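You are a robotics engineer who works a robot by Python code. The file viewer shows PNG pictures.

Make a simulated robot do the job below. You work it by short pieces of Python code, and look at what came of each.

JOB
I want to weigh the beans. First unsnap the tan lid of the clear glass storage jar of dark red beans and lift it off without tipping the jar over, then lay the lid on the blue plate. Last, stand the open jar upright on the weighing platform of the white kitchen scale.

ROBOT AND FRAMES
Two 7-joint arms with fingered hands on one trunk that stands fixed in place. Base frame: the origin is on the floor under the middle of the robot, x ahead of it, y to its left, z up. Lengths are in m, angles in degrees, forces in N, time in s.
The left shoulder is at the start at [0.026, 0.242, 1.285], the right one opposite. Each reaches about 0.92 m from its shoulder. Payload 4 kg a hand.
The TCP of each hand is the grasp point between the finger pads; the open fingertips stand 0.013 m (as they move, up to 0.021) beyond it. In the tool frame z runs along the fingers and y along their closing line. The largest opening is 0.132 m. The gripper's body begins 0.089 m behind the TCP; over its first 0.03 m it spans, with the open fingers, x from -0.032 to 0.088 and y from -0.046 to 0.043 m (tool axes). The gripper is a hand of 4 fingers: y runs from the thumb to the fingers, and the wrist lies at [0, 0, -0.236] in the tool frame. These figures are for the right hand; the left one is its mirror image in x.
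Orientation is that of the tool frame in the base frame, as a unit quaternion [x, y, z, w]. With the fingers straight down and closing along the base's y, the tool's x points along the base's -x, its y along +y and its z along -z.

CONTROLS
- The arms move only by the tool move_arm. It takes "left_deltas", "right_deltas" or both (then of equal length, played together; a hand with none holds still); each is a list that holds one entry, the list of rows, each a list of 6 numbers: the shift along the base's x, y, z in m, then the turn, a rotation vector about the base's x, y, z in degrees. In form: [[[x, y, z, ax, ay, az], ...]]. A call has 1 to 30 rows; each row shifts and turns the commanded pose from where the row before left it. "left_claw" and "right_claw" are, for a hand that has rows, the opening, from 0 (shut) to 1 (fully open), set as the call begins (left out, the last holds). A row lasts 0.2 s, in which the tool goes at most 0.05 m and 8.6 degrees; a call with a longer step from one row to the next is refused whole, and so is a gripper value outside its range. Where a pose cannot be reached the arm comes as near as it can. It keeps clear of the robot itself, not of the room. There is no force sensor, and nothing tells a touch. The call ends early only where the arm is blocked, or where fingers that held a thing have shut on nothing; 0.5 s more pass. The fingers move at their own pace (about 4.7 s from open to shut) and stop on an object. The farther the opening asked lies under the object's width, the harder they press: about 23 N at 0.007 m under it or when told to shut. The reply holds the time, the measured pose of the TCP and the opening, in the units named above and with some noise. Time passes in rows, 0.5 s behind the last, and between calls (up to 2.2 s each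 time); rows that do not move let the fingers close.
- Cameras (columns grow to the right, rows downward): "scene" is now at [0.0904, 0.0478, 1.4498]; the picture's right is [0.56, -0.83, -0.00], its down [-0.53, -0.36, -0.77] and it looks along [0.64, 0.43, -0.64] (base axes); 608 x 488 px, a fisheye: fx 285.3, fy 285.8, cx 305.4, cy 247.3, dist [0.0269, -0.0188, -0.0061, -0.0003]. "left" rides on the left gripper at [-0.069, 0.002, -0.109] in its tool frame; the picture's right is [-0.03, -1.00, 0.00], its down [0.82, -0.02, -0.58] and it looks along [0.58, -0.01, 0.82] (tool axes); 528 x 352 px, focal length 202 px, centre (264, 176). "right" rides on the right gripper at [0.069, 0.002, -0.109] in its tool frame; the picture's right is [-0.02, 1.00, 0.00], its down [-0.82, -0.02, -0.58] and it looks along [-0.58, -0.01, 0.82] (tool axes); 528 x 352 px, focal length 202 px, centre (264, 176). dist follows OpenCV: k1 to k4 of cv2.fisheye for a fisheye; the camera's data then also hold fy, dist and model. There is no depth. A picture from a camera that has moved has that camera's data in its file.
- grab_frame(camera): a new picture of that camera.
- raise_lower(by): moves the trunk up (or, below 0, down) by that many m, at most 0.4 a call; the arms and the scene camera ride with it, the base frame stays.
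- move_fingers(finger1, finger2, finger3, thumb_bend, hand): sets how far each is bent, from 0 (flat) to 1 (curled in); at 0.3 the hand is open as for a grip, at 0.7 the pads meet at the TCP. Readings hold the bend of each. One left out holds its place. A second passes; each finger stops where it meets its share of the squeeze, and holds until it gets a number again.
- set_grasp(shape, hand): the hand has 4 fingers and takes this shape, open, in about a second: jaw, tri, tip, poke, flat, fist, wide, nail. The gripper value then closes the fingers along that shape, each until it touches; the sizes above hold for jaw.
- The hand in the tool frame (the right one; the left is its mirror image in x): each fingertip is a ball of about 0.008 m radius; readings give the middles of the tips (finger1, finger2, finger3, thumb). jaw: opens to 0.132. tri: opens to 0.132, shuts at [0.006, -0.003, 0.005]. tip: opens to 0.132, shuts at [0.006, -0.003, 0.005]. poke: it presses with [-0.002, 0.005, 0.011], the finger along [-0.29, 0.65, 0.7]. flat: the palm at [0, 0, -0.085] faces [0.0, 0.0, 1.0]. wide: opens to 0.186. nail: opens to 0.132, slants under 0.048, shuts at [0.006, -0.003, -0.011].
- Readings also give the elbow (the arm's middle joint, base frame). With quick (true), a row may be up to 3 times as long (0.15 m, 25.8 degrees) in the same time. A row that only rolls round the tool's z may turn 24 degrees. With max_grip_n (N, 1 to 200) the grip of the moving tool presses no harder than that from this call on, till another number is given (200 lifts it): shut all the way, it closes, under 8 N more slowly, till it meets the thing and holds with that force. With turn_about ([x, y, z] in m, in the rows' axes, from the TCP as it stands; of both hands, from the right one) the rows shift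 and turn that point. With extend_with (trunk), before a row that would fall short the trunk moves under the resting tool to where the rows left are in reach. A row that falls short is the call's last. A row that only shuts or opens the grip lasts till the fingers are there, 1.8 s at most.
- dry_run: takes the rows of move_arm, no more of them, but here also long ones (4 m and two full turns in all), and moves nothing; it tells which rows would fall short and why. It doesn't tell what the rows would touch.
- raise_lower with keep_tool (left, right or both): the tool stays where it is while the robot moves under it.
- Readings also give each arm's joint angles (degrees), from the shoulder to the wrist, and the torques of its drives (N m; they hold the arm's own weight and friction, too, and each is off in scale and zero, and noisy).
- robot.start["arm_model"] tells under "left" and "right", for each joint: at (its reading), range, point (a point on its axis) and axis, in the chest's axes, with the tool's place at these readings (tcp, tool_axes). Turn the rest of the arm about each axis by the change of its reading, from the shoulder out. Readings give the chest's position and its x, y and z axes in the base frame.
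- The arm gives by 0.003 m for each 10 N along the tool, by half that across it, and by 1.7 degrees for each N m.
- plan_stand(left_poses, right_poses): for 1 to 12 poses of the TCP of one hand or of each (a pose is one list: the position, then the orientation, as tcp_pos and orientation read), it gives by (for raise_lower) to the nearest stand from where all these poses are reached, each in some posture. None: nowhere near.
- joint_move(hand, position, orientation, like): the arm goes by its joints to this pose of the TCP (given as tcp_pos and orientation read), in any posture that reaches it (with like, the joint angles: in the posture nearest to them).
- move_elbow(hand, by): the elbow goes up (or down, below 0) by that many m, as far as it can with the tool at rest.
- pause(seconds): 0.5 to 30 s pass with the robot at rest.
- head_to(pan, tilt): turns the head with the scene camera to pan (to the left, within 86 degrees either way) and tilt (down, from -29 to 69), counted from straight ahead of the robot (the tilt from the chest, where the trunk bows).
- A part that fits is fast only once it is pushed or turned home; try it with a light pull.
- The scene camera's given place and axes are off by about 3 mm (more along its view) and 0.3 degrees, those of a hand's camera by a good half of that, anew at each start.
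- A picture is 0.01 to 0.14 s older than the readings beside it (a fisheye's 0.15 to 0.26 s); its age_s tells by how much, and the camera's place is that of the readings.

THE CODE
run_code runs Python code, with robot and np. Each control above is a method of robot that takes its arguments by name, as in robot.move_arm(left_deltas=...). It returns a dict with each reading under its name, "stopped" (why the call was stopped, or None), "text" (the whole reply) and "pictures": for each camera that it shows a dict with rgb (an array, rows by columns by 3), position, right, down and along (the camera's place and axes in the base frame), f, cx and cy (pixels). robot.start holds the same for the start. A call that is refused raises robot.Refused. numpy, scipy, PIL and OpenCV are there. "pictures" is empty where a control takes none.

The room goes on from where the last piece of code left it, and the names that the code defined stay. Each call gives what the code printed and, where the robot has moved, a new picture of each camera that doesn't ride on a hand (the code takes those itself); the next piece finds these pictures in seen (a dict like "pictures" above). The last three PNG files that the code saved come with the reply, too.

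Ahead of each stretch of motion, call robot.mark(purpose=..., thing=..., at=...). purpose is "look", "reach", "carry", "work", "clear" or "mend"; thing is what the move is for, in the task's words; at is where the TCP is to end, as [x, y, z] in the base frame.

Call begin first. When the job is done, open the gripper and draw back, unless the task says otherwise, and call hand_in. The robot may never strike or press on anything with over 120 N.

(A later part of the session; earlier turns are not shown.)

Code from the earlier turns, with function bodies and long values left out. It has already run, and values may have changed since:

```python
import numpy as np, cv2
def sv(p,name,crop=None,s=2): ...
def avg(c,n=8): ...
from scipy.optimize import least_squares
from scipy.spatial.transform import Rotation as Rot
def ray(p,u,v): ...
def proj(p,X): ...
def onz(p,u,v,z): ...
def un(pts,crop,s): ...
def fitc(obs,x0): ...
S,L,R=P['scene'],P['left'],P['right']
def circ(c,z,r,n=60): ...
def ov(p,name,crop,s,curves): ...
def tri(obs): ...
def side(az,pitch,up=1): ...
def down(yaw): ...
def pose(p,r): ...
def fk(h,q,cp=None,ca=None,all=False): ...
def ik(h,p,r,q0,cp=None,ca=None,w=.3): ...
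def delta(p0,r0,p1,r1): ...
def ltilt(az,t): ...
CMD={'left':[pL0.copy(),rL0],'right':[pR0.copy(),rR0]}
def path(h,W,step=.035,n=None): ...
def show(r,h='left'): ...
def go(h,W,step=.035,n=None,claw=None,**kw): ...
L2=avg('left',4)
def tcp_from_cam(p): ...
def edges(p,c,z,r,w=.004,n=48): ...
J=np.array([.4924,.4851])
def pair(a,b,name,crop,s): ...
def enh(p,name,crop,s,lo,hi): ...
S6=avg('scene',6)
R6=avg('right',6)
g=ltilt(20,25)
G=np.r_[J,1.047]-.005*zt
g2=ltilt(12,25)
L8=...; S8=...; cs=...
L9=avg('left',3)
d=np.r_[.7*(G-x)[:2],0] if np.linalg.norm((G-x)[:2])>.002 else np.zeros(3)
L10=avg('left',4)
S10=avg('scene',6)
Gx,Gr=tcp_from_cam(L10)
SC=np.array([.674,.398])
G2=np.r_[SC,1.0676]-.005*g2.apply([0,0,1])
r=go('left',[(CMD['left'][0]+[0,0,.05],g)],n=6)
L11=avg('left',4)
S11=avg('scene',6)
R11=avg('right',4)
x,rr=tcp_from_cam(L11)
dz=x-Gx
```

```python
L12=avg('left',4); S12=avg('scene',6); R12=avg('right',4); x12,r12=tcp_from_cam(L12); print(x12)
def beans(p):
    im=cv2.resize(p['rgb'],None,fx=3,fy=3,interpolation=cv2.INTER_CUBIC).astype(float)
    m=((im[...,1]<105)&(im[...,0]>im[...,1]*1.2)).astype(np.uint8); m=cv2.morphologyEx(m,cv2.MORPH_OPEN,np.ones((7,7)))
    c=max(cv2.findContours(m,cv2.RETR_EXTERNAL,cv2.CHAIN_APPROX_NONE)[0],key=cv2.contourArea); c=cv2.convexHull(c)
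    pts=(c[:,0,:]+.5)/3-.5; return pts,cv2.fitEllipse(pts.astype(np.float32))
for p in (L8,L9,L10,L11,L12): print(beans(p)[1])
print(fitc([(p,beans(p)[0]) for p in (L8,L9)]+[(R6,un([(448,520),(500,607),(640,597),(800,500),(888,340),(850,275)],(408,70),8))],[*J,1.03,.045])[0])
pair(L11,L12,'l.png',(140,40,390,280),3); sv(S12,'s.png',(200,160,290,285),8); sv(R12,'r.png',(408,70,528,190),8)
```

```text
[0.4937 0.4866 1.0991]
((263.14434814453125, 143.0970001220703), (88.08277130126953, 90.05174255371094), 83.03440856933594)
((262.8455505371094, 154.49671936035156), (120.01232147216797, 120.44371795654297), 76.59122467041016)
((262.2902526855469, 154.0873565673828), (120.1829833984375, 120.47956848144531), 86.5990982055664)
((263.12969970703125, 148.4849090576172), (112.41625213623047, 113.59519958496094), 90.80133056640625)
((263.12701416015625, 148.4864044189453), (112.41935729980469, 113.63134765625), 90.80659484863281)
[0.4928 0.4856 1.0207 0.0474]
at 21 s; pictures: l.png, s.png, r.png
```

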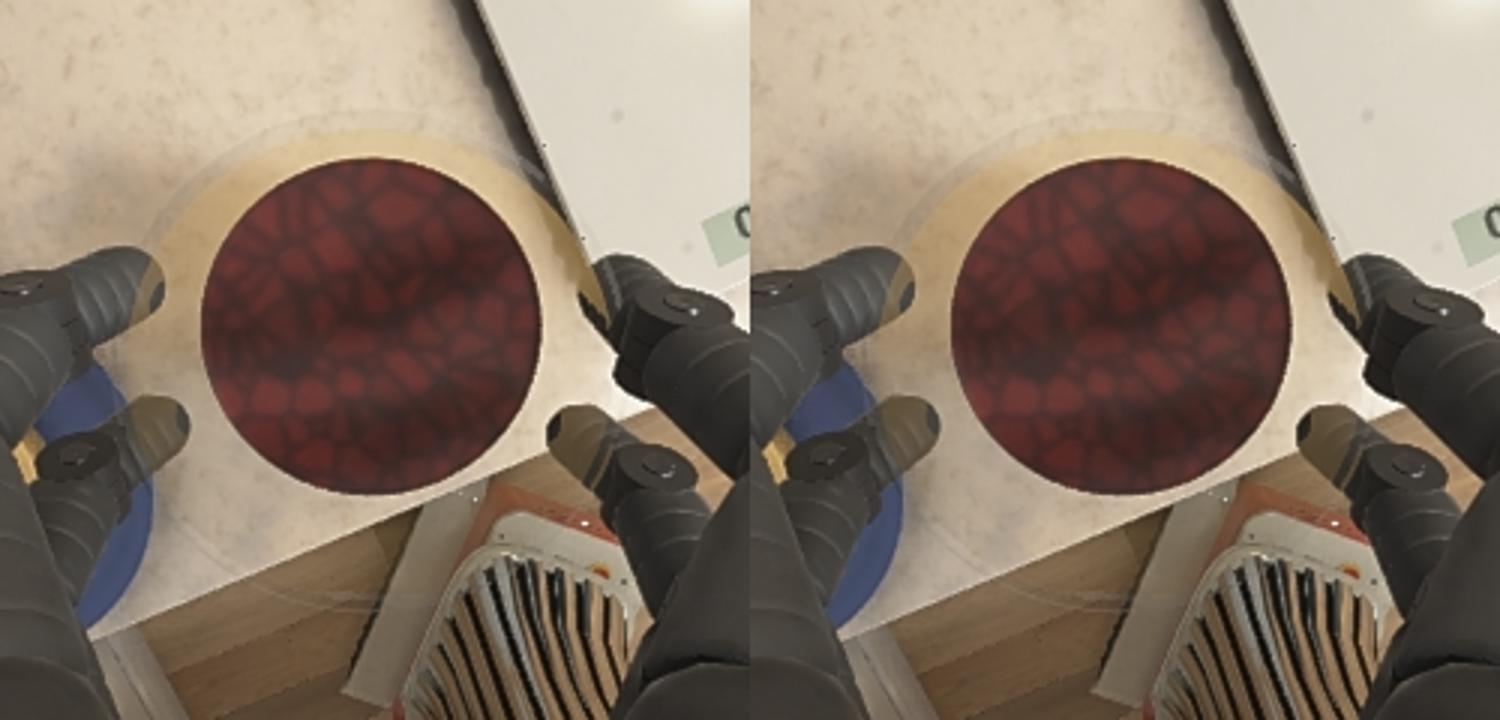

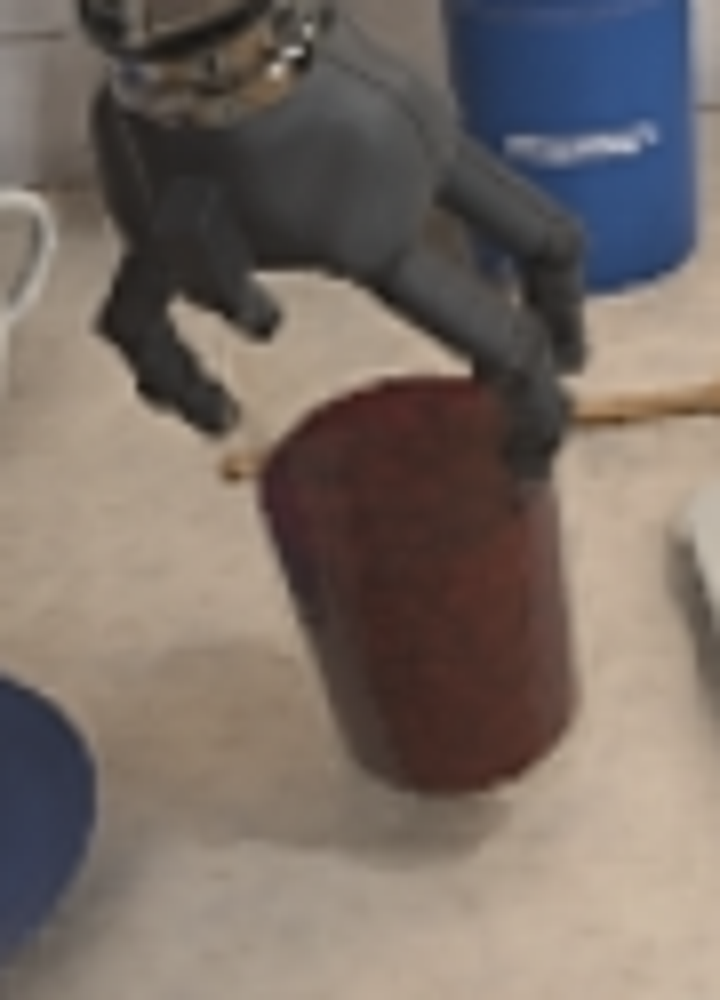

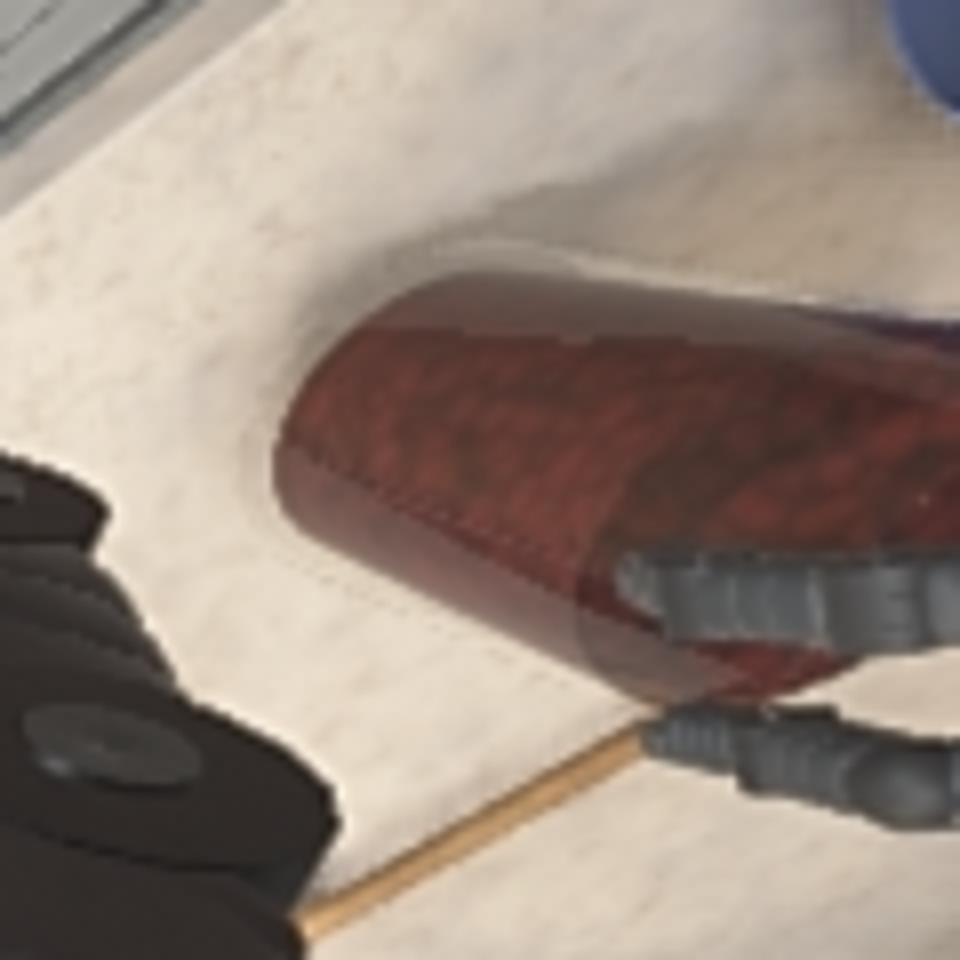

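```python
def sil(p,crop):
    x0,y0,x1,y1=crop; im=cv2.resize(p['rgb'][y0:y1,x0:x1],None,fx=4,fy=4,interpolation=cv2.INTER_CUBIC).astype(float)
    m=(im[...,1]<118).astype(np.uint8)
    c=max(cv2.findContours(m,cv2.RETR_EXTERNAL,cv2.CHAIN_APPROX_NONE)[0],key=cv2.contourArea)[::8,0,:]
    return (c+.5)/4-.5+[x0,y0]
def cyl(b,rv,r0,r1,h0,h1):
    return Rot.from_rotvec(rv).apply(np.r_[circ([0,0],h0,r0,90),circ([0,0],h1,r1,90)])+b
def res(p,pts,X):
    H=cv2.convexHull(proj(p,X).astype(np.float32)); return [cv2.pointPolygonTest(H,(float(u),float(v)),True) for u,v in pts]
o0=[(S6,sil(S6,(228,219,278,275))),(L8,beans(L8)[0]),(L10,beans(L10)[0]),(R6,un([(192,380),(215,420),(350,515),(500,607),(640,597),(800,500),(888,340),(850,275),(600,222),(430,180),(310,220),(230,295)],(408,70),8))]
def f0(q): return np.concatenate([res(p,pts,cyl([q[0],q[1],.909],[0,0,0],*q[2:])) for p,pts in o0])
def lsq(f,x0):
    x0=np.array(x0,float); s=least_squares(lambda y:f(x0+y-1),np.ones(len(x0)),diff_step=2e-4,loss='soft_l1',f_scale=.5); return x0+s.x-1,np.std(s.fun)
q0,e=lsq(f0,[*J,.044,.046,.005,.112]); print(q0,e)
def fitjar(o,x0):
    return lsq(lambda q:np.concatenate([res(p,pts,cyl(q[:3],[q[3],q[4],0],*q0[2:])) for p,pts in o]),x0)
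o1=[(S12,un([(260,490),(300,425),(420,378),(305,640),(350,750),(440,793),(530,770),(578,700),(567,580)],(200,160),8)),(L12,beans(L12)[0]),(R12,un([(272,470),(295,525),(480,630),(600,697),(310,380),(380,315),(480,272),(700,292),(900,315)],(408,70),8))]
q1,e=fitjar(o1,[*J,.945,0,0]); print(q1[:3],np.degrees(q1[3:]),e)
tips=x12+r12.apply(r['left_fingertips']); tj=Rot.from_rotvec([*q1[3:],0]).inv().apply(tips-q1[:3]); print(tj,np.hypot(tj[:,0],tj[:,1]),'below rim',.167-tj[:,2])
rim=[(L8,un([(612,430),(795,248),(977,432),(795,613)],(0,0),3)),(L10,un([(74,310),(318,65),(562,310),(320,553)],(140,40),2.6))]
print(fitc(rim,[*J,1.076,.049]))
```

```text
[0.4925 0.4852 0.0479 0.0467 0.0071 0.1142] 2.40368555087011
[0.5139 0.4966 0.948 ] [ 4.9573 -8.0758] 0.5852997289311406
[[ 0.001   0.0564  0.1512]
 [-0.031   0.0442  0.1418]
 [ 0.0044 -0.0504  0.1446]
 [ 0.0371 -0.0382  0.154 ]] [0.0564 0.054  0.0505 0.0532] below rim [0.0158 0.0252 0.0224 0.013 ]
(array([0.4929, 0.4853, 1.0767, 0.0485]), array([ 0.0005,  0.0001,  0.0003, -0.0005, -0.0003, -0.0002, -0.0001,
        0.0003]))
at 21 s; pictures: none, as the robot has not moved
```

```python
o0[0]=(S6,un([(727,440),(770,378),(880,351),(950,373),(979,420),(984,560),(984,660),(950,695),(870,711),(805,690),(765,570)],(130,170),7))
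q0,e=lsq(f0,[*J,.044,.046,.005,.112]); print(q0,e,[np.mean(res(p,pts,cyl([q0[0],q0[1],.909],[0,0,0],*q0[2:]))) for p,pts in o0])
q1,e=fitjar(o1,[*J,.945,0,0]); print(q1[:3],np.degrees(q1[3:]),e)
tj=Rot.from_rotvec([*q1[3:],0]).inv().apply(tips-q1[:3]); print(tj,np.hypot(tj[:,0],tj[:,1]),'below rim',.1677-tj[:,2])
rim1=un([(112,350),(370,108),(632,335),(375,612),(175,192)],(140,40),3)
def f1(q):
    Rj=Rot.from_rotvec([q[3],q[4],0]); tj=Rj.inv().apply(tips-q[:3]); rr=np.hypot(tj[:,0],tj[:,1])
    return np.concatenate([res(p,pts,cyl(q[:3],[q[3],q[4],0],*q0[2:])) for p,pts in o1]+[2*np.array(res(L12,rim1,Rj.apply(circ([0,0],.1677,.0485,90))+q[:3])),500*(rr-rr.mean())])
q1,e=lsq(f1,q1); print(q1[:3],np.degrees(q1[3:]),e)
tj=Rot.from_rotvec([*q1[3:],0]).inv().apply(tips-q1[:3]); print(np.hypot(tj[:,0],tj[:,1]),'below rim',.1677-tj[:,2])
```

```text
[0.4926 0.4851 0.0403 0.0467 0.0062 0.1139] 0.7309120937066734 [np.float64(0.12341686818437218), np.float64(-0.29134353127991486), np.float64(0.027970971709404133), np.float64(0.1723143257755889)]
[0.5105 0.4906 0.9461] [ 1.601  -6.1858] 0.3740552572285237
[[-0.0003  0.0535  0.1554]
 [-0.032   0.042   0.1444]
 [ 0.0031 -0.0527  0.1428]
 [ 0.0356 -0.0411  0.154 ]] [0.0535 0.0528 0.0527 0.0544] below rim [0.0123 0.0233 0.0249 0.0137]
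[0.5094 0.4902 0.9462] [ 1.3875 -5.5583] 0.6502316322709244
[0.0533 0.053  0.0529 0.0541] below rim [0.0122 0.0237 0.0252 0.0136]
at 21 s; pictures: none, as the robot has not moved
```

```python
out=[]
for i in range(24):
    p=robot.grab_frame(camera='left')['pictures']['left']; el=beans(p)[1]; out.append([p['age_s'],*el[0],np.mean(el[1])])
out=np.array(sorted(out)); print(out)
print(r['text'])
```

```text
[[  0.027  263.1171 148.4879 113.0264]
 [  0.027  263.1185 148.4764 113.052 ]
 [  0.027  263.1185 148.4839 113.0721]
 [  0.027  263.1248 148.4724 113.1018]
 [  0.027  263.1306 148.4916 112.957 ]
 [  0.027  263.1342 148.485  112.985 ]
 [  0.027  263.1343 148.4783 113.0043]
 [  0.027  263.1345 148.4824 113.005 ]
 [  0.027  263.1357 148.4882 113.0481]
 [  0.027  263.1361 148.4835 112.9769]
 [  0.027  263.1373 148.4848 113.0222]
 [  0.027  263.1373 148.4892 112.9929]
 [  0.027  263.1374 148.4791 113.0018]
 [  0.027  263.1376 148.4912 112.9796]
 [  0.027  263.1393 148.4912 112.9561]
 [  0.027  263.1419 148.4887 112.9315]
 [  0.027  263.1436 148.4874 112.983 ]
 [  0.027  263.1454 148.4885 112.9313]
 [  0.027  263.1567 148.4791 112.903 ]
 [  0.027  263.1573 148.4881 112.9116]
 [  0.027  263.1633 148.497  112.8959]
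 [  0.027  263.1645 148.4888 112.9061]
 [  0.027  263.1831 148.5012 112.8189]
 [  0.027  263.1854 148.4989 112.8118]]
time_s: 21.3
left_tcp_pos: [0.4931, 0.484, 1.1011]
left_orientation: [-0.171, 0.962, 0.037, 0.21]
left_finger_gap: 0.0848
left_shape: jaw
left_bend: [0.44, 0.44, 0.44, 0.45]
left_fingertips: [[-0.0176, 0.05, 0.0048], [0.0179, 0.05, 0.0047], [0.0176, -0.051, 0.0052], [-0.0186, -0.0512, 0.0054]]
left_joint angles: [-18.4, 115.5, 8.9, 112.9, -93.6, 54.2, -33.3]
left_joint torques: [14.93, 16.83, 11.64, -5.19, -1.09, -0.87, 0.24]
left_elbow: [0.1111, 0.5611, 1.4194]
right_tcp_pos: [0.398, 0.0272, 1.3044]
right_orientation: [0.0, 1.0, 0.0, -0.002]
right_finger_gap: 0.1318
right_shape: jaw
right_bend: [0.3, 0.3, 0.3, 0.3]
right_fingertips: [[0.0177, 0.0742, 0.0048], [-0.0178, 0.0747, 0.0051], [-0.0171, -0.074, 0.0049], [0.0184, -0.074, 0.0052]]
right_joint angles: [107.8, 8.1, -66.1, 89.6, 107.8, -115.3, -1.1]
right_joint torques: [20.04, 3.24, 6.41, -0.32, 0.07, -0.32, -0.01]
right_elbow: [0.3613, -0.2628, 1.3964]
left joints allow a turn about the tool's z of: [130.0, -200.0]
trunk travel left (down, up): [-0.511, 0.245]
chest position: [0.0084, -0.0002, 1.2841]
chest axes: [[0.9997, 0.0, -0.0259], [0.0, 1.0, -0.0005], [0.0259, 0.0005, 0.9997]]
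head pan, tilt: [34.1, 39.9]
at 21 s; pictures: none, as the robot has not moved
```

```python
r=go('left',[(CMD['left'][0]+[.02,-.012,.002],ltilt(19,21))],n=2)
L13=avg('left',4); S13=avg('scene',6); x13,r13=tcp_from_cam(L13); print(x13,beans(L12)[1],beans(L13)[1])
pair(L12,L13,'l.png',(140,40,390,280),2.6); pair(S12,S13,'s.png',(200,160,300,285),7)
```

```text
t 22.2 stopped None
  tcp_pos [0.5121, 0.4721, 1.1027]
  orientation [-0.162, 0.97, 0.029, 0.18]
  finger_gap 0.0848
  bend [0.44, 0.44, 0.44, 0.45]
  fingertips [[-0.0176, 0.05, 0.0048], [0.0179, 0.05, 0.0047], [0.0176, -0.051, 0.0052], [-0.0186, -0.0512, 0.0054]]
  joint angles [-25.9, 120.2, 15.0, 107.1, -85.0, 54.2, -38.5]
  joint torques [17.16, 14.49, 10.96, -5.49, -0.91, -0.89, 0.25]
  elbow [0.1392, 0.5451, 1.434]
  tips base [[0.513  0.5253 1.1044]
 [0.4817 0.5145 1.0918]
 [0.5149 0.4191 1.0916]
 [0.547  0.4299 1.1044]] chest [0.008, -0.0, 1.2841]
[0.5107 0.4743 1.1024] ((263.12701416015625, 148.4864044189453), (112.41935729980469, 113.63134765625), 90.80659484863281) ((276.96124267578125, 153.38912963867188), (125.760009765625, 142.50091552734375), 116.37246704101562)
at 22 s; pictures: scene, l.png, s.png
```

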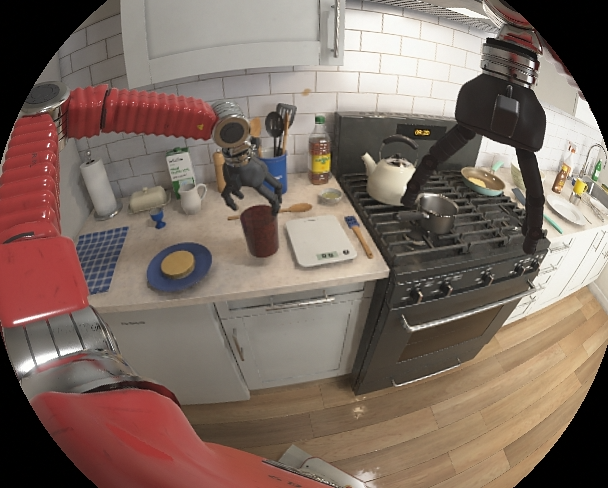

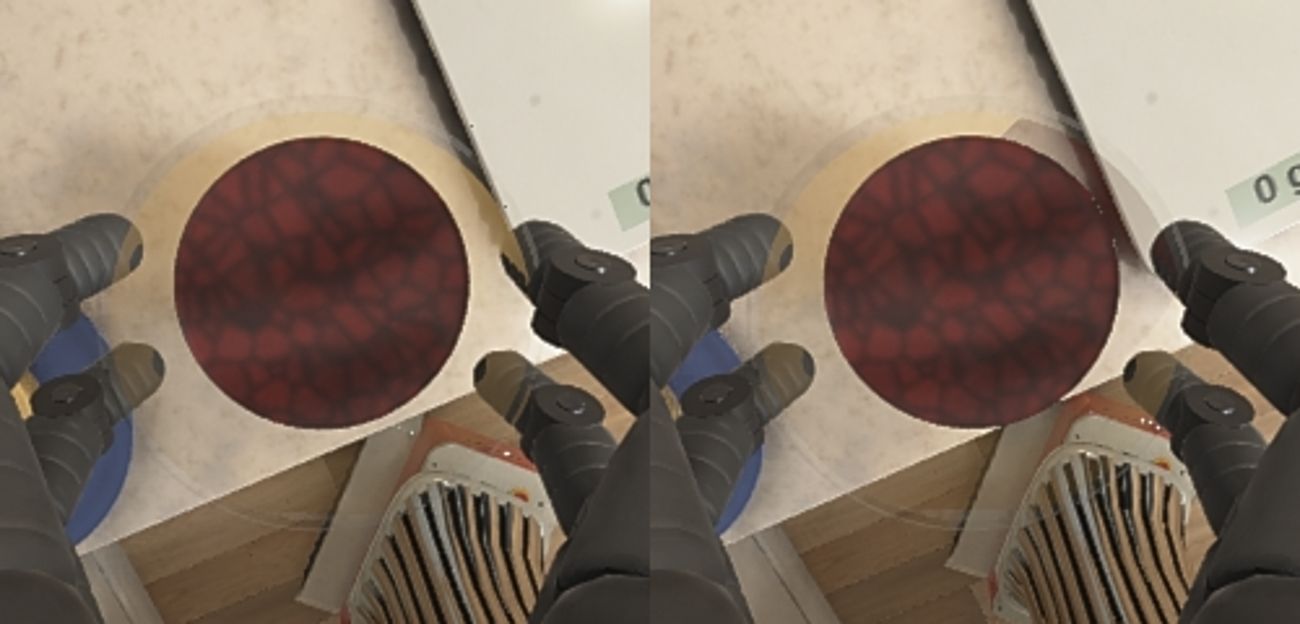

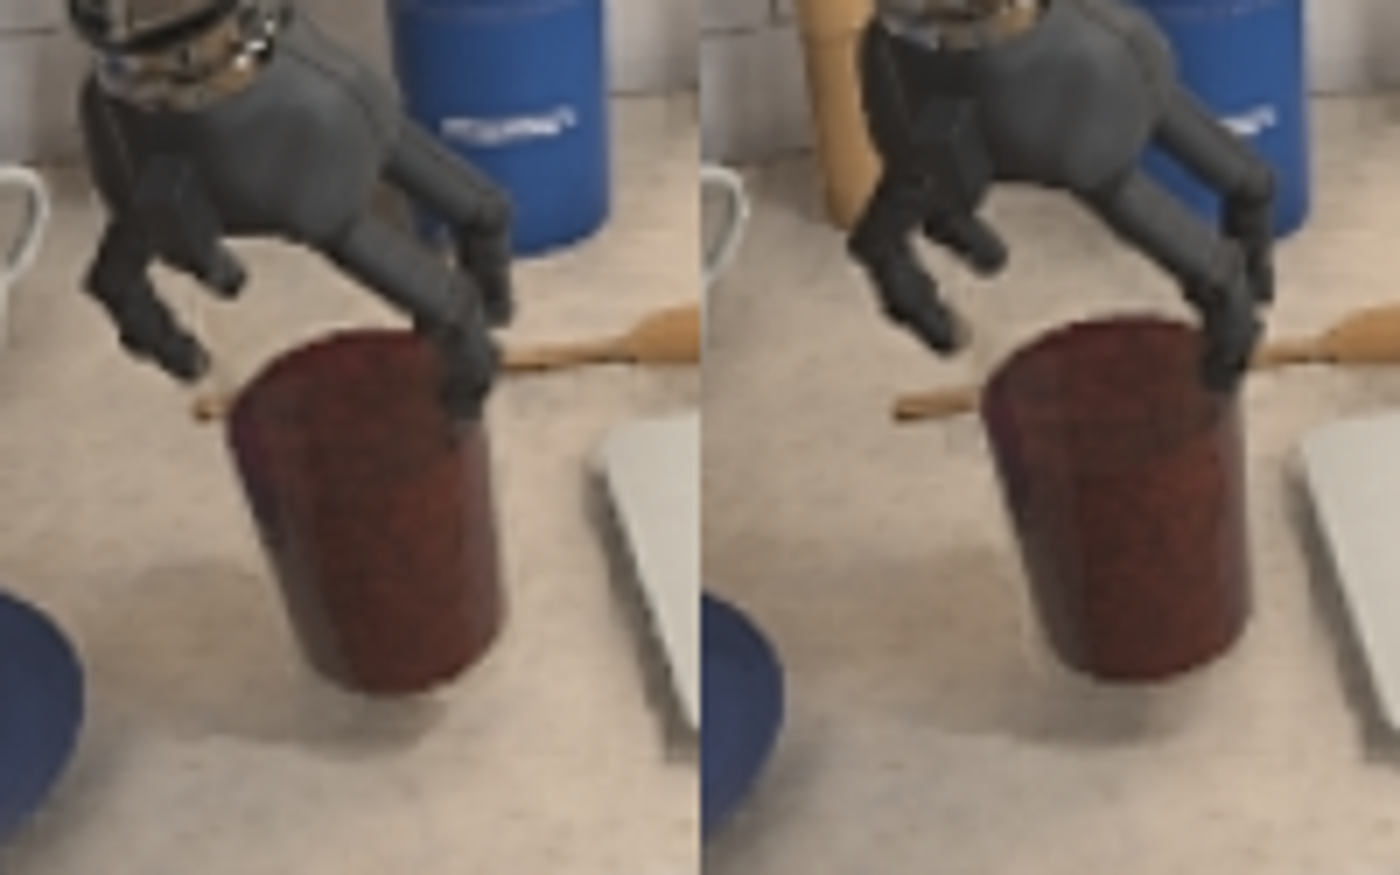

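```python
bT=r12.inv().apply(q1[:3]-x12); RjT=r12.inv()*Rot.from_rotvec([*np.radians([1.6,-6.0]),0])
g2=ltilt(14,18.8); print('axis',(g2*RjT).apply([0,0,1]))
G2=np.r_[SC,.929]-g2.apply(bT); print(G2)
c=CMD['left'][0]
W=[([*(c+.22*(G2-c))[:2],1.113],ltilt(18,19)),([*(c+.85*(G2-c))[:2],1.111],g2),(G2+[0,0,.012],g2)]
rows=path('left',W,.022); t=robot.dry_run(left_deltas=[rows+[[0,0,-.012,0,0,0],[-.015,0,.05,0,0,0]]])['text']; print(len(rows),t)
if t.startswith('every row'):
    robot.mark(purpose='carry',thing='open jar to the kitchen scale',at=[float(v) for v in G2])
    r=go('left',W,.022)
    L14=avg('left',4); S14=avg('scene',6); x14,r14=tcp_from_cam(L14); print(x14,CMD['left'][0],'base',x14+r14.apply(bT),'axis',(r14*RjT).apply([0,0,1]))
    pair(L13,L14,'l.png',(140,20,390,280),2.6); ov(S14,'s.png',(270,140,380,280),7,[circ(SC,.929,.047,24)])
```

```text
axis [-0.0079  0.0091  0.9999]
[0.6733 0.4    1.0827]
11 every row is in reach
left fingertips at the last pose, as now bent (base frame): [[0.664, 0.452, 1.135], [0.631, 0.444, 1.124], [0.655, 0.346, 1.124], [0.69, 0.354, 1.135]]
t 25.0 stopped None
  tcp_pos [0.6737, 0.4011, 1.0958]
  orientation [-0.122, 0.979, 0.021, 0.162]
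  finger_gap 0.0848
  bend [0.44, 0.44, 0.44, 0.45]
  fingertips [[-0.0176, 0.05, 0.0048], [0.0179, 0.05, 0.0047], [0.0176, -0.051, 0.0052], [-0.0186, -0.0512, 0.0054]]
  joint angles [-56.5, 143.7, 34.4, 71.3, -63.6, 53.1, -55.2]
  joint torques [26.05, 6.04, 8.58, -7.73, -0.62, -1.0, 0.24]
  elbow [0.2866, 0.4381, 1.4171]
  tips base [[0.6791 0.454  1.097 ]
 [0.6465 0.4458 1.0857]
 [0.6717 0.348  1.0851]
 [0.705  0.3562 1.0966]] chest [0.0086, -0.0003, 1.2841]
[0.672  0.4017 1.0944] [0.6733 0.4    1.0947] base [0.6726 0.3998 0.9407] axis [-0.007   0.0082  0.9999]
at 25 s; pictures: scene, l.png, s.png
```

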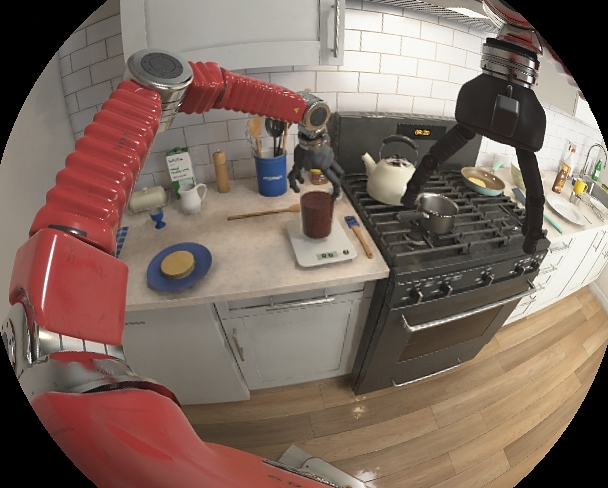

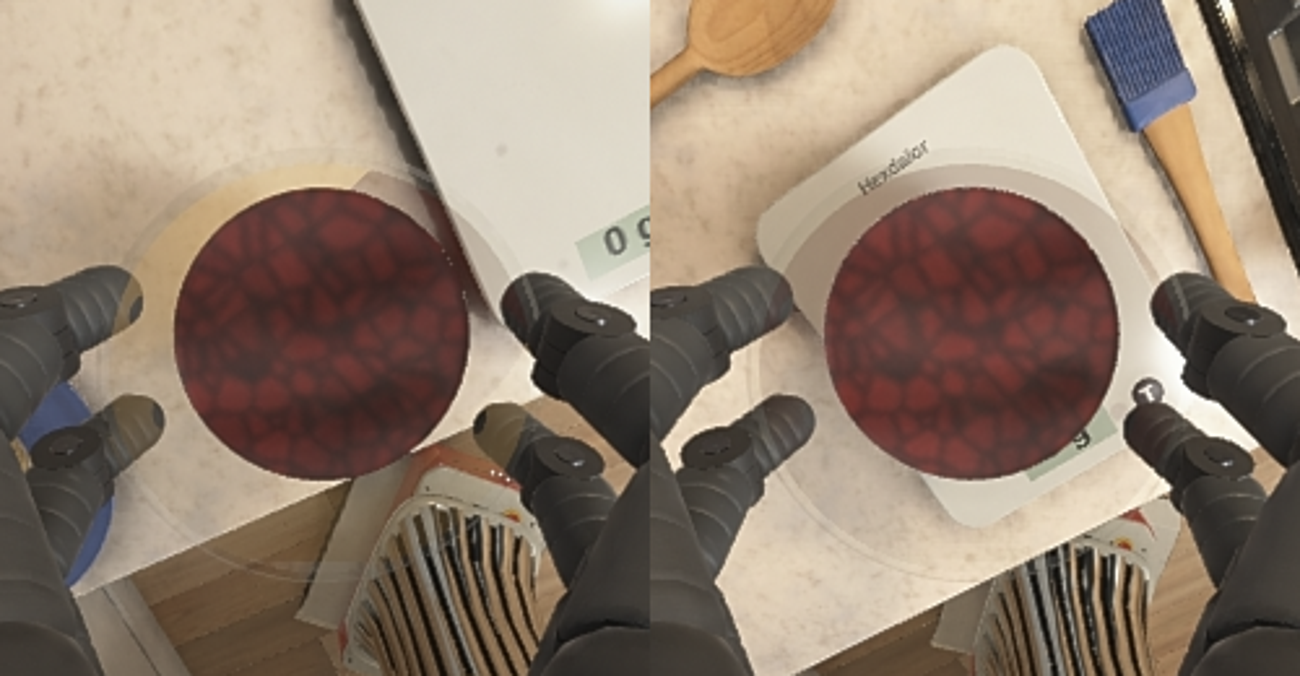

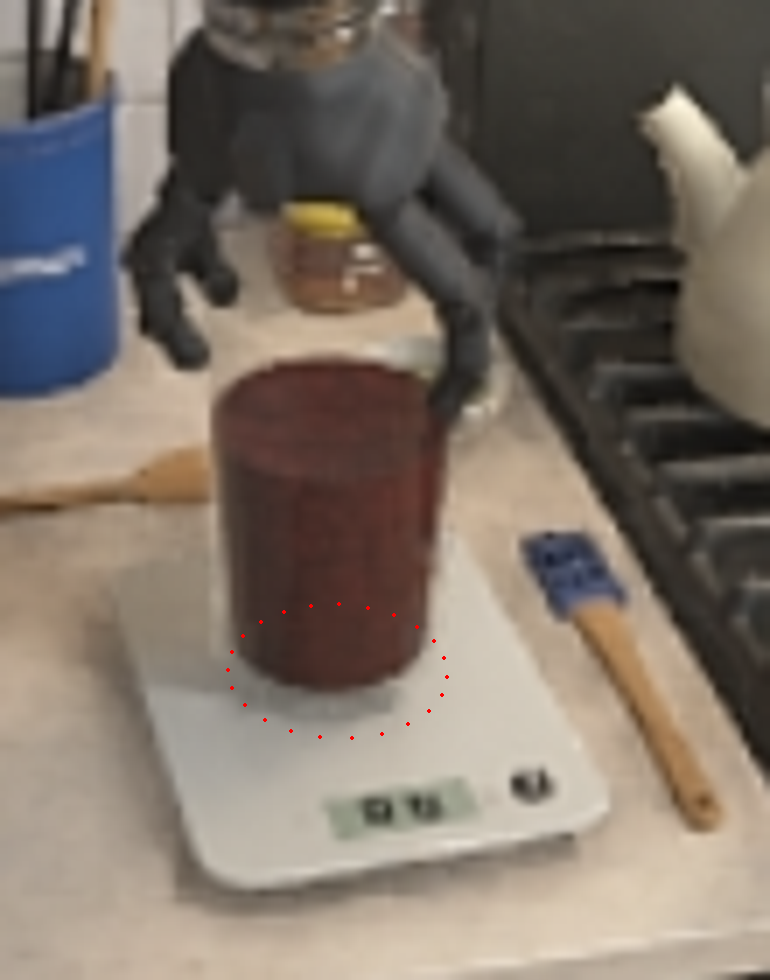

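```python
r=go('left',[(CMD['left'][0]+[.001,-.002,-.0145],g2)],n=5)
L15=avg('left',4); S15=avg('scene',6); R15=avg('right',4); x15,r15=tcp_from_cam(L15); print(x15,CMD['left'][0],'base',x15+r15.apply(bT))
pair(L14,L15,'l.png',(140,20,390,280),2.6); ov(S15,'s.png',(270,140,380,280),7,[circ(SC,.929,.047,24)]); sv(R15,'r.png',(290,120,400,220),6)
```

```text
t 26.4 stopped None
  tcp_pos [0.6743, 0.3979, 1.0813]
  orientation [-0.12, 0.979, 0.022, 0.161]
  finger_gap 0.0848
  bend [0.44, 0.44, 0.44, 0.45]
  fingertips [[-0.0176, 0.05, 0.0048], [0.0179, 0.05, 0.0047], [0.0176, -0.051, 0.0052], [-0.0186, -0.0512, 0.0054]]
  joint angles [-57.9, 144.2, 34.3, 70.9, -63.7, 51.9, -55.3]
  joint torques [23.06, 6.14, 7.7, -7.04, -0.12, -0.57, 0.21]
  elbow [0.2963, 0.4366, 1.4127]
  tips base [[0.6799 0.4508 1.0826]
 [0.6472 0.4427 1.0713]
 [0.6721 0.3448 1.0705]
 [0.7055 0.3529 1.0819]] chest [0.0083, -0.0005, 1.2842]
[0.6739 0.3999 1.0818] [0.6743 0.398  1.0802] base [0.6743 0.3984 0.928 ]
at 26 s; pictures: scene, l.png, s.png, r.png
```

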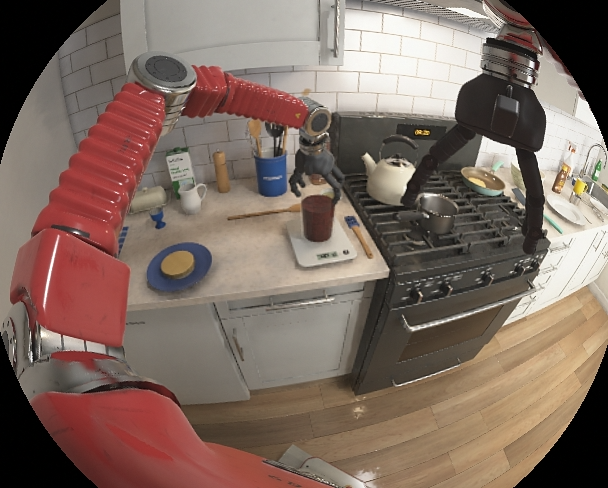

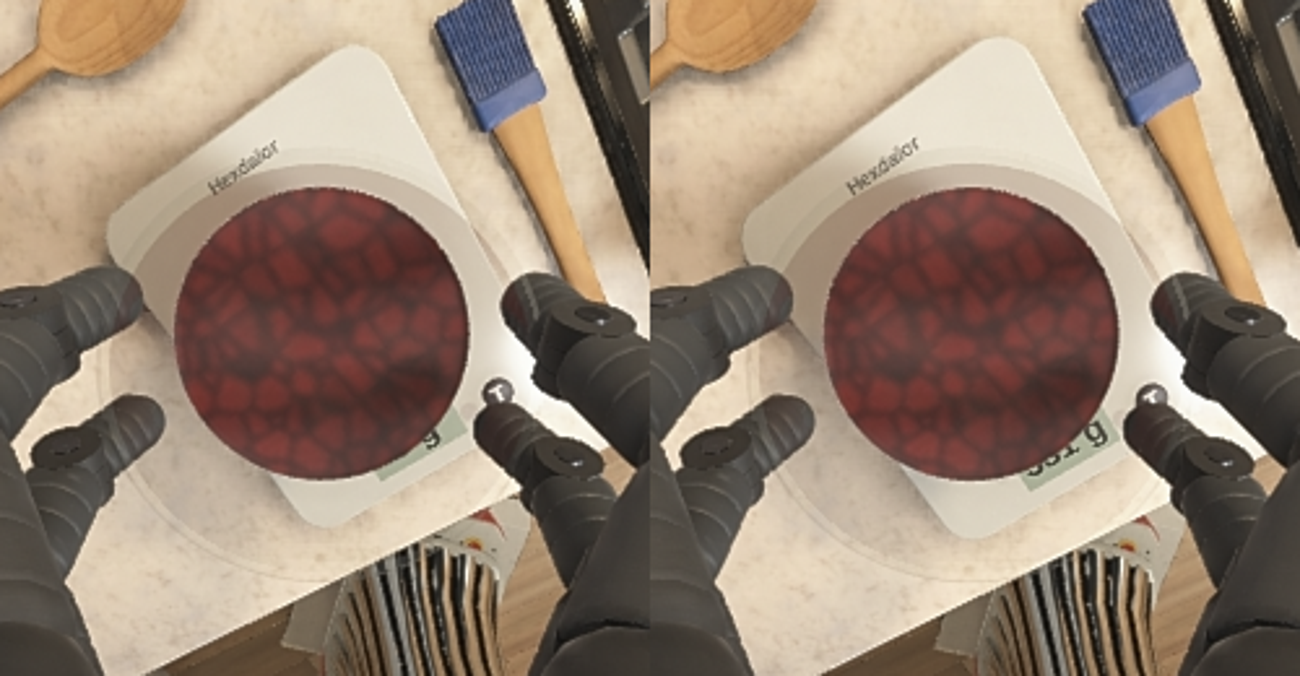

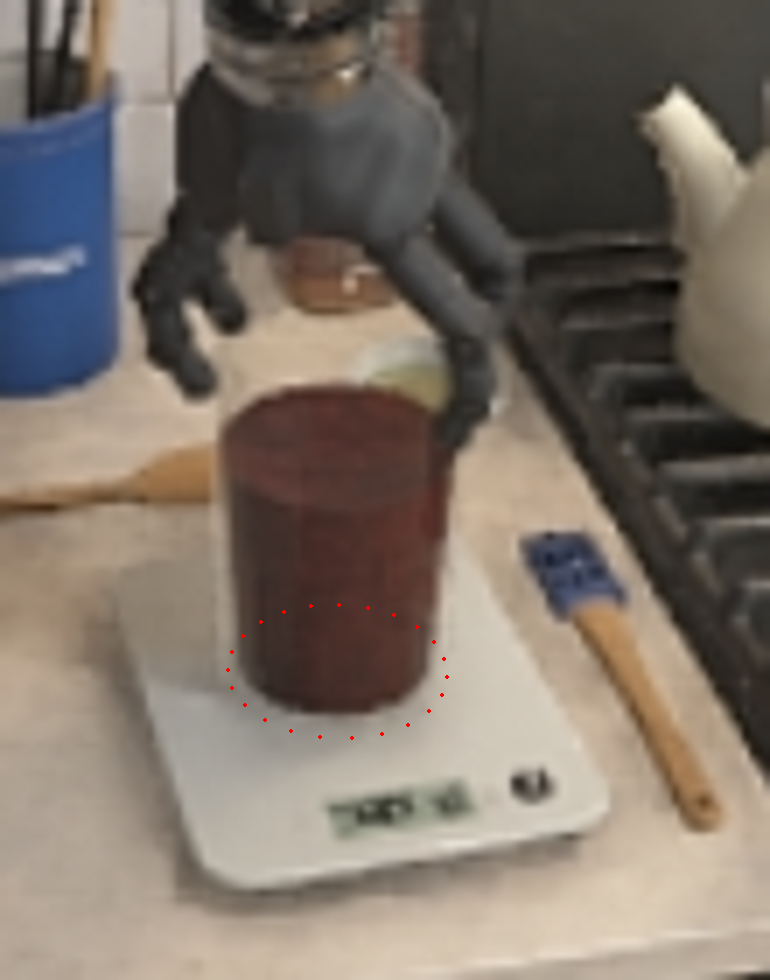

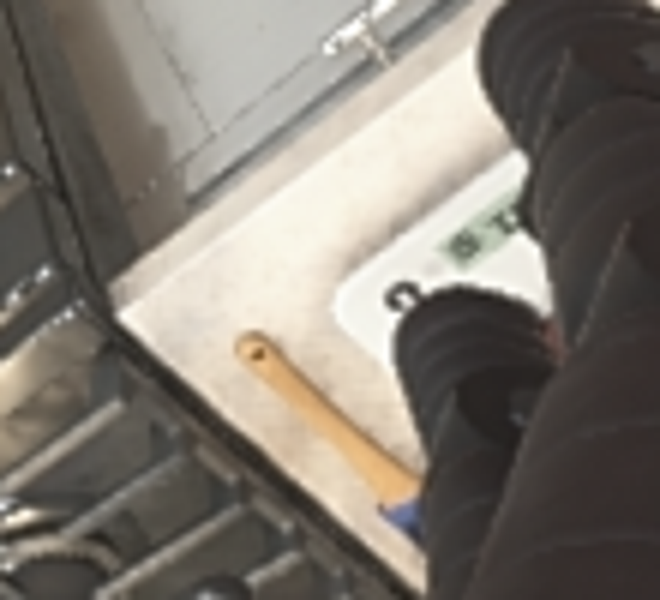

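```python
robot.mark(purpose='clear',thing='open jar on the kitchen scale',at=[.55,.40,1.2])
r=robot.move_arm(left_deltas=[[[0]*6]],left_claw=.84); print(r['left_finger_gap'],r['stopped'],r['left_tcp_pos'])
c=CMD['left'][0]; W=[(c+[-.008,0,.05],g2),([.62,.399,1.175],g2),([.55,.40,1.2],g2)]
t=robot.dry_run(left_deltas=[path('left',W)])['text']; print(t)
if r['left_finger_gap']>.103 and t.startswith('every row'):
    r=go('left',W,claw=1)
L16=avg('left',4); S16=avg('scene',8)
ov(L16,'l.png',(0,0,528,352),2,[circ(SC,.929,.045,24)]); sv(S16,'s.png',(130,150,400,320),5); pair(S,S16,'c.png',(50,90,400,320),2.2)
```

```text
0.11 None [0.6754, 0.3976, 1.0815]
every row is in reach
left fingertips at the last pose, as now bent (base frame): [[0.553, 0.465, 1.202], [0.519, 0.456, 1.191], [0.55, 0.334, 1.191], [0.583, 0.341, 1.202]]
t 30.1 stopped None
  tcp_pos [0.5499, 0.3981, 1.2009]
  orientation [-0.119, 0.979, 0.019, 0.162]
  finger_gap 0.1318
  bend [0.3, 0.3, 0.3, 0.3]
  fingertips [[-0.0184, 0.0739, 0.0053], [0.0184, 0.0736, 0.0051], [0.0186, -0.074, 0.0051], [-0.018, -0.0736, 0.0052]]
  joint angles [-28.8, 131.7, 28.0, 98.8, -69.2, 62.7, -45.7]
  joint torques [13.36, 10.28, 7.22, -5.38, -0.13, -0.08, 0.14]
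  elbow [0.1744, 0.4965, 1.482]
  tips base [[0.5508 0.4744 1.2017]
 [0.517  0.4658 1.19  ]
 [0.5521 0.3224 1.1902]
 [0.5857 0.3311 1.2019]] chest [0.0084, 0.0002, 1.2844]
at 30 s; pictures: scene, l.png, s.png, c.png
```

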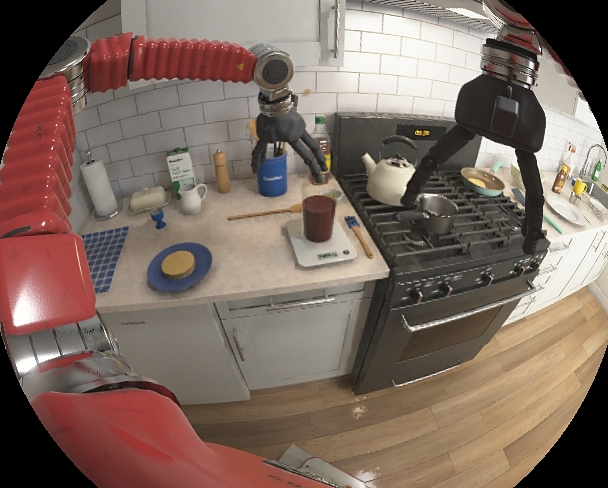

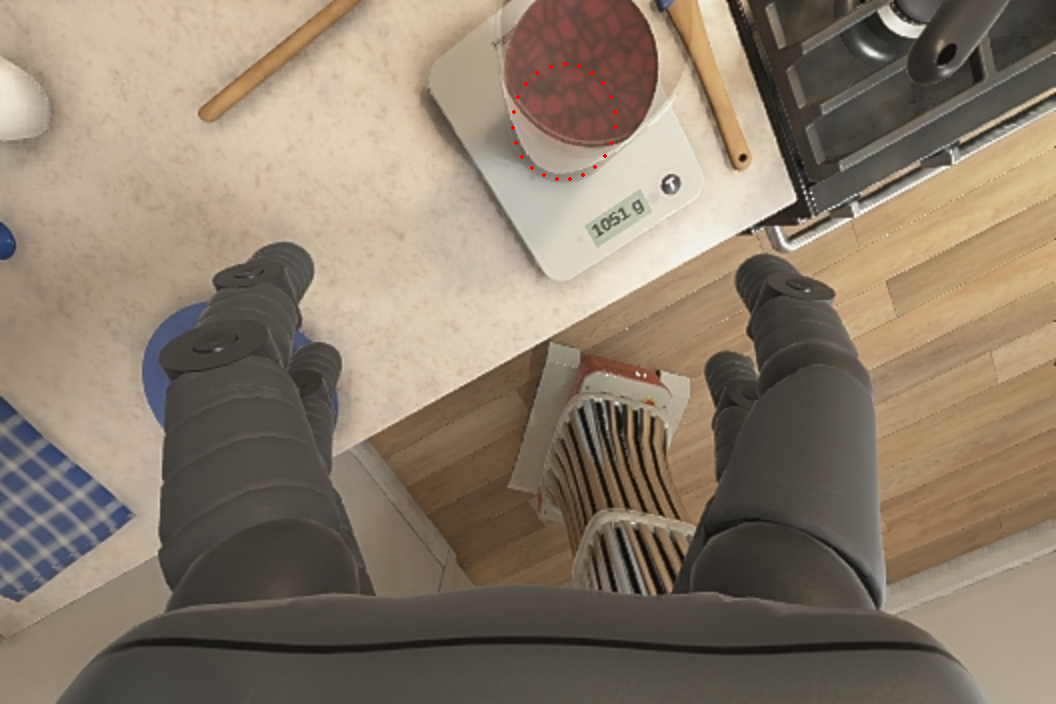

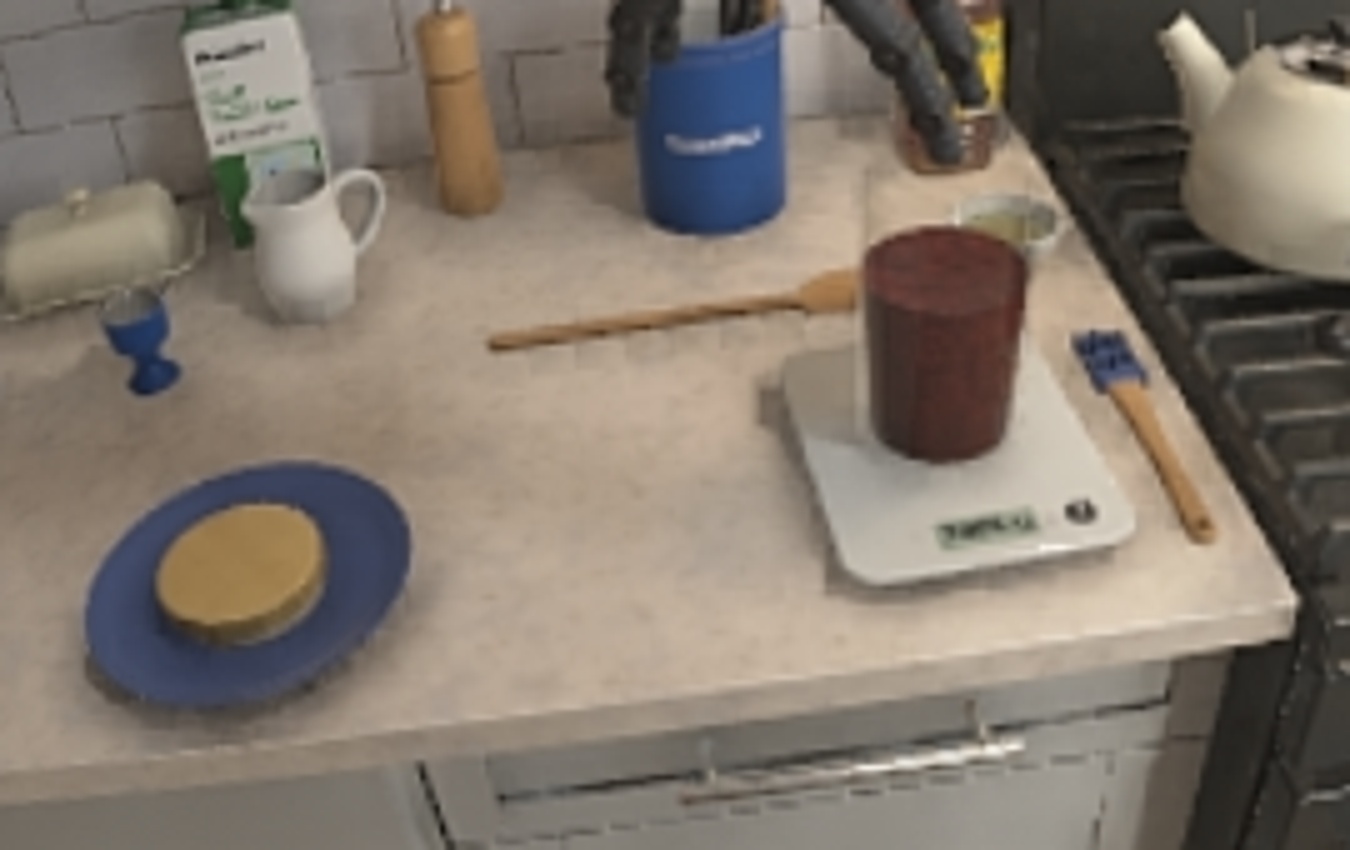

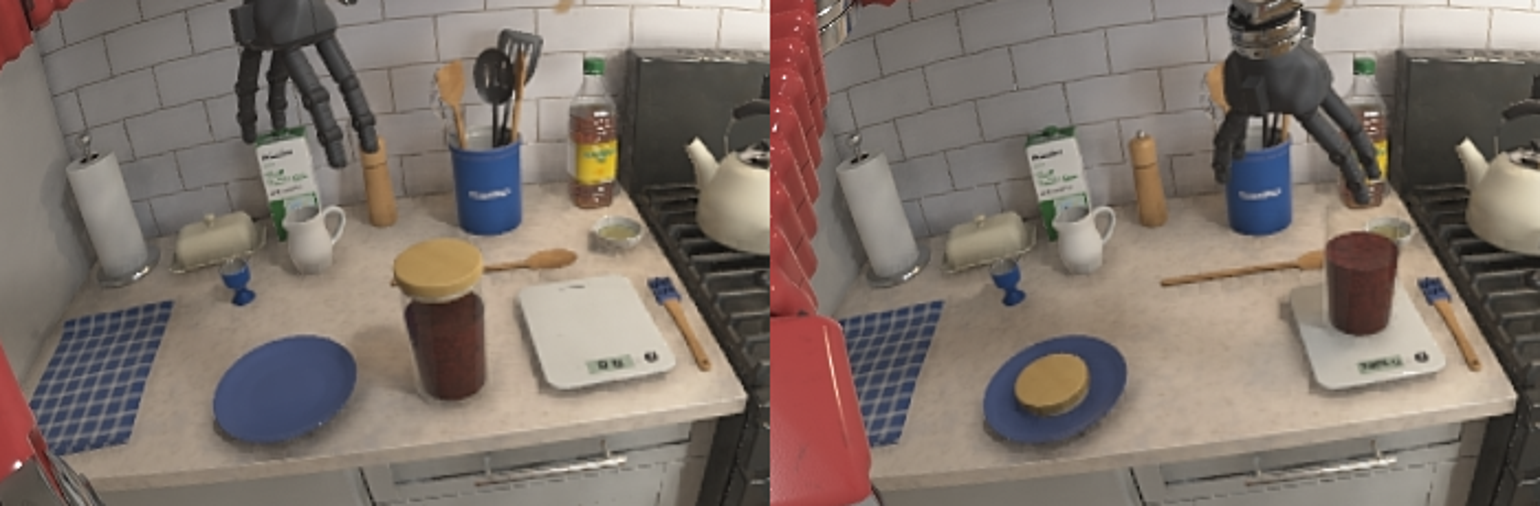

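Request:
hand_in()

```text
Handed in.
```

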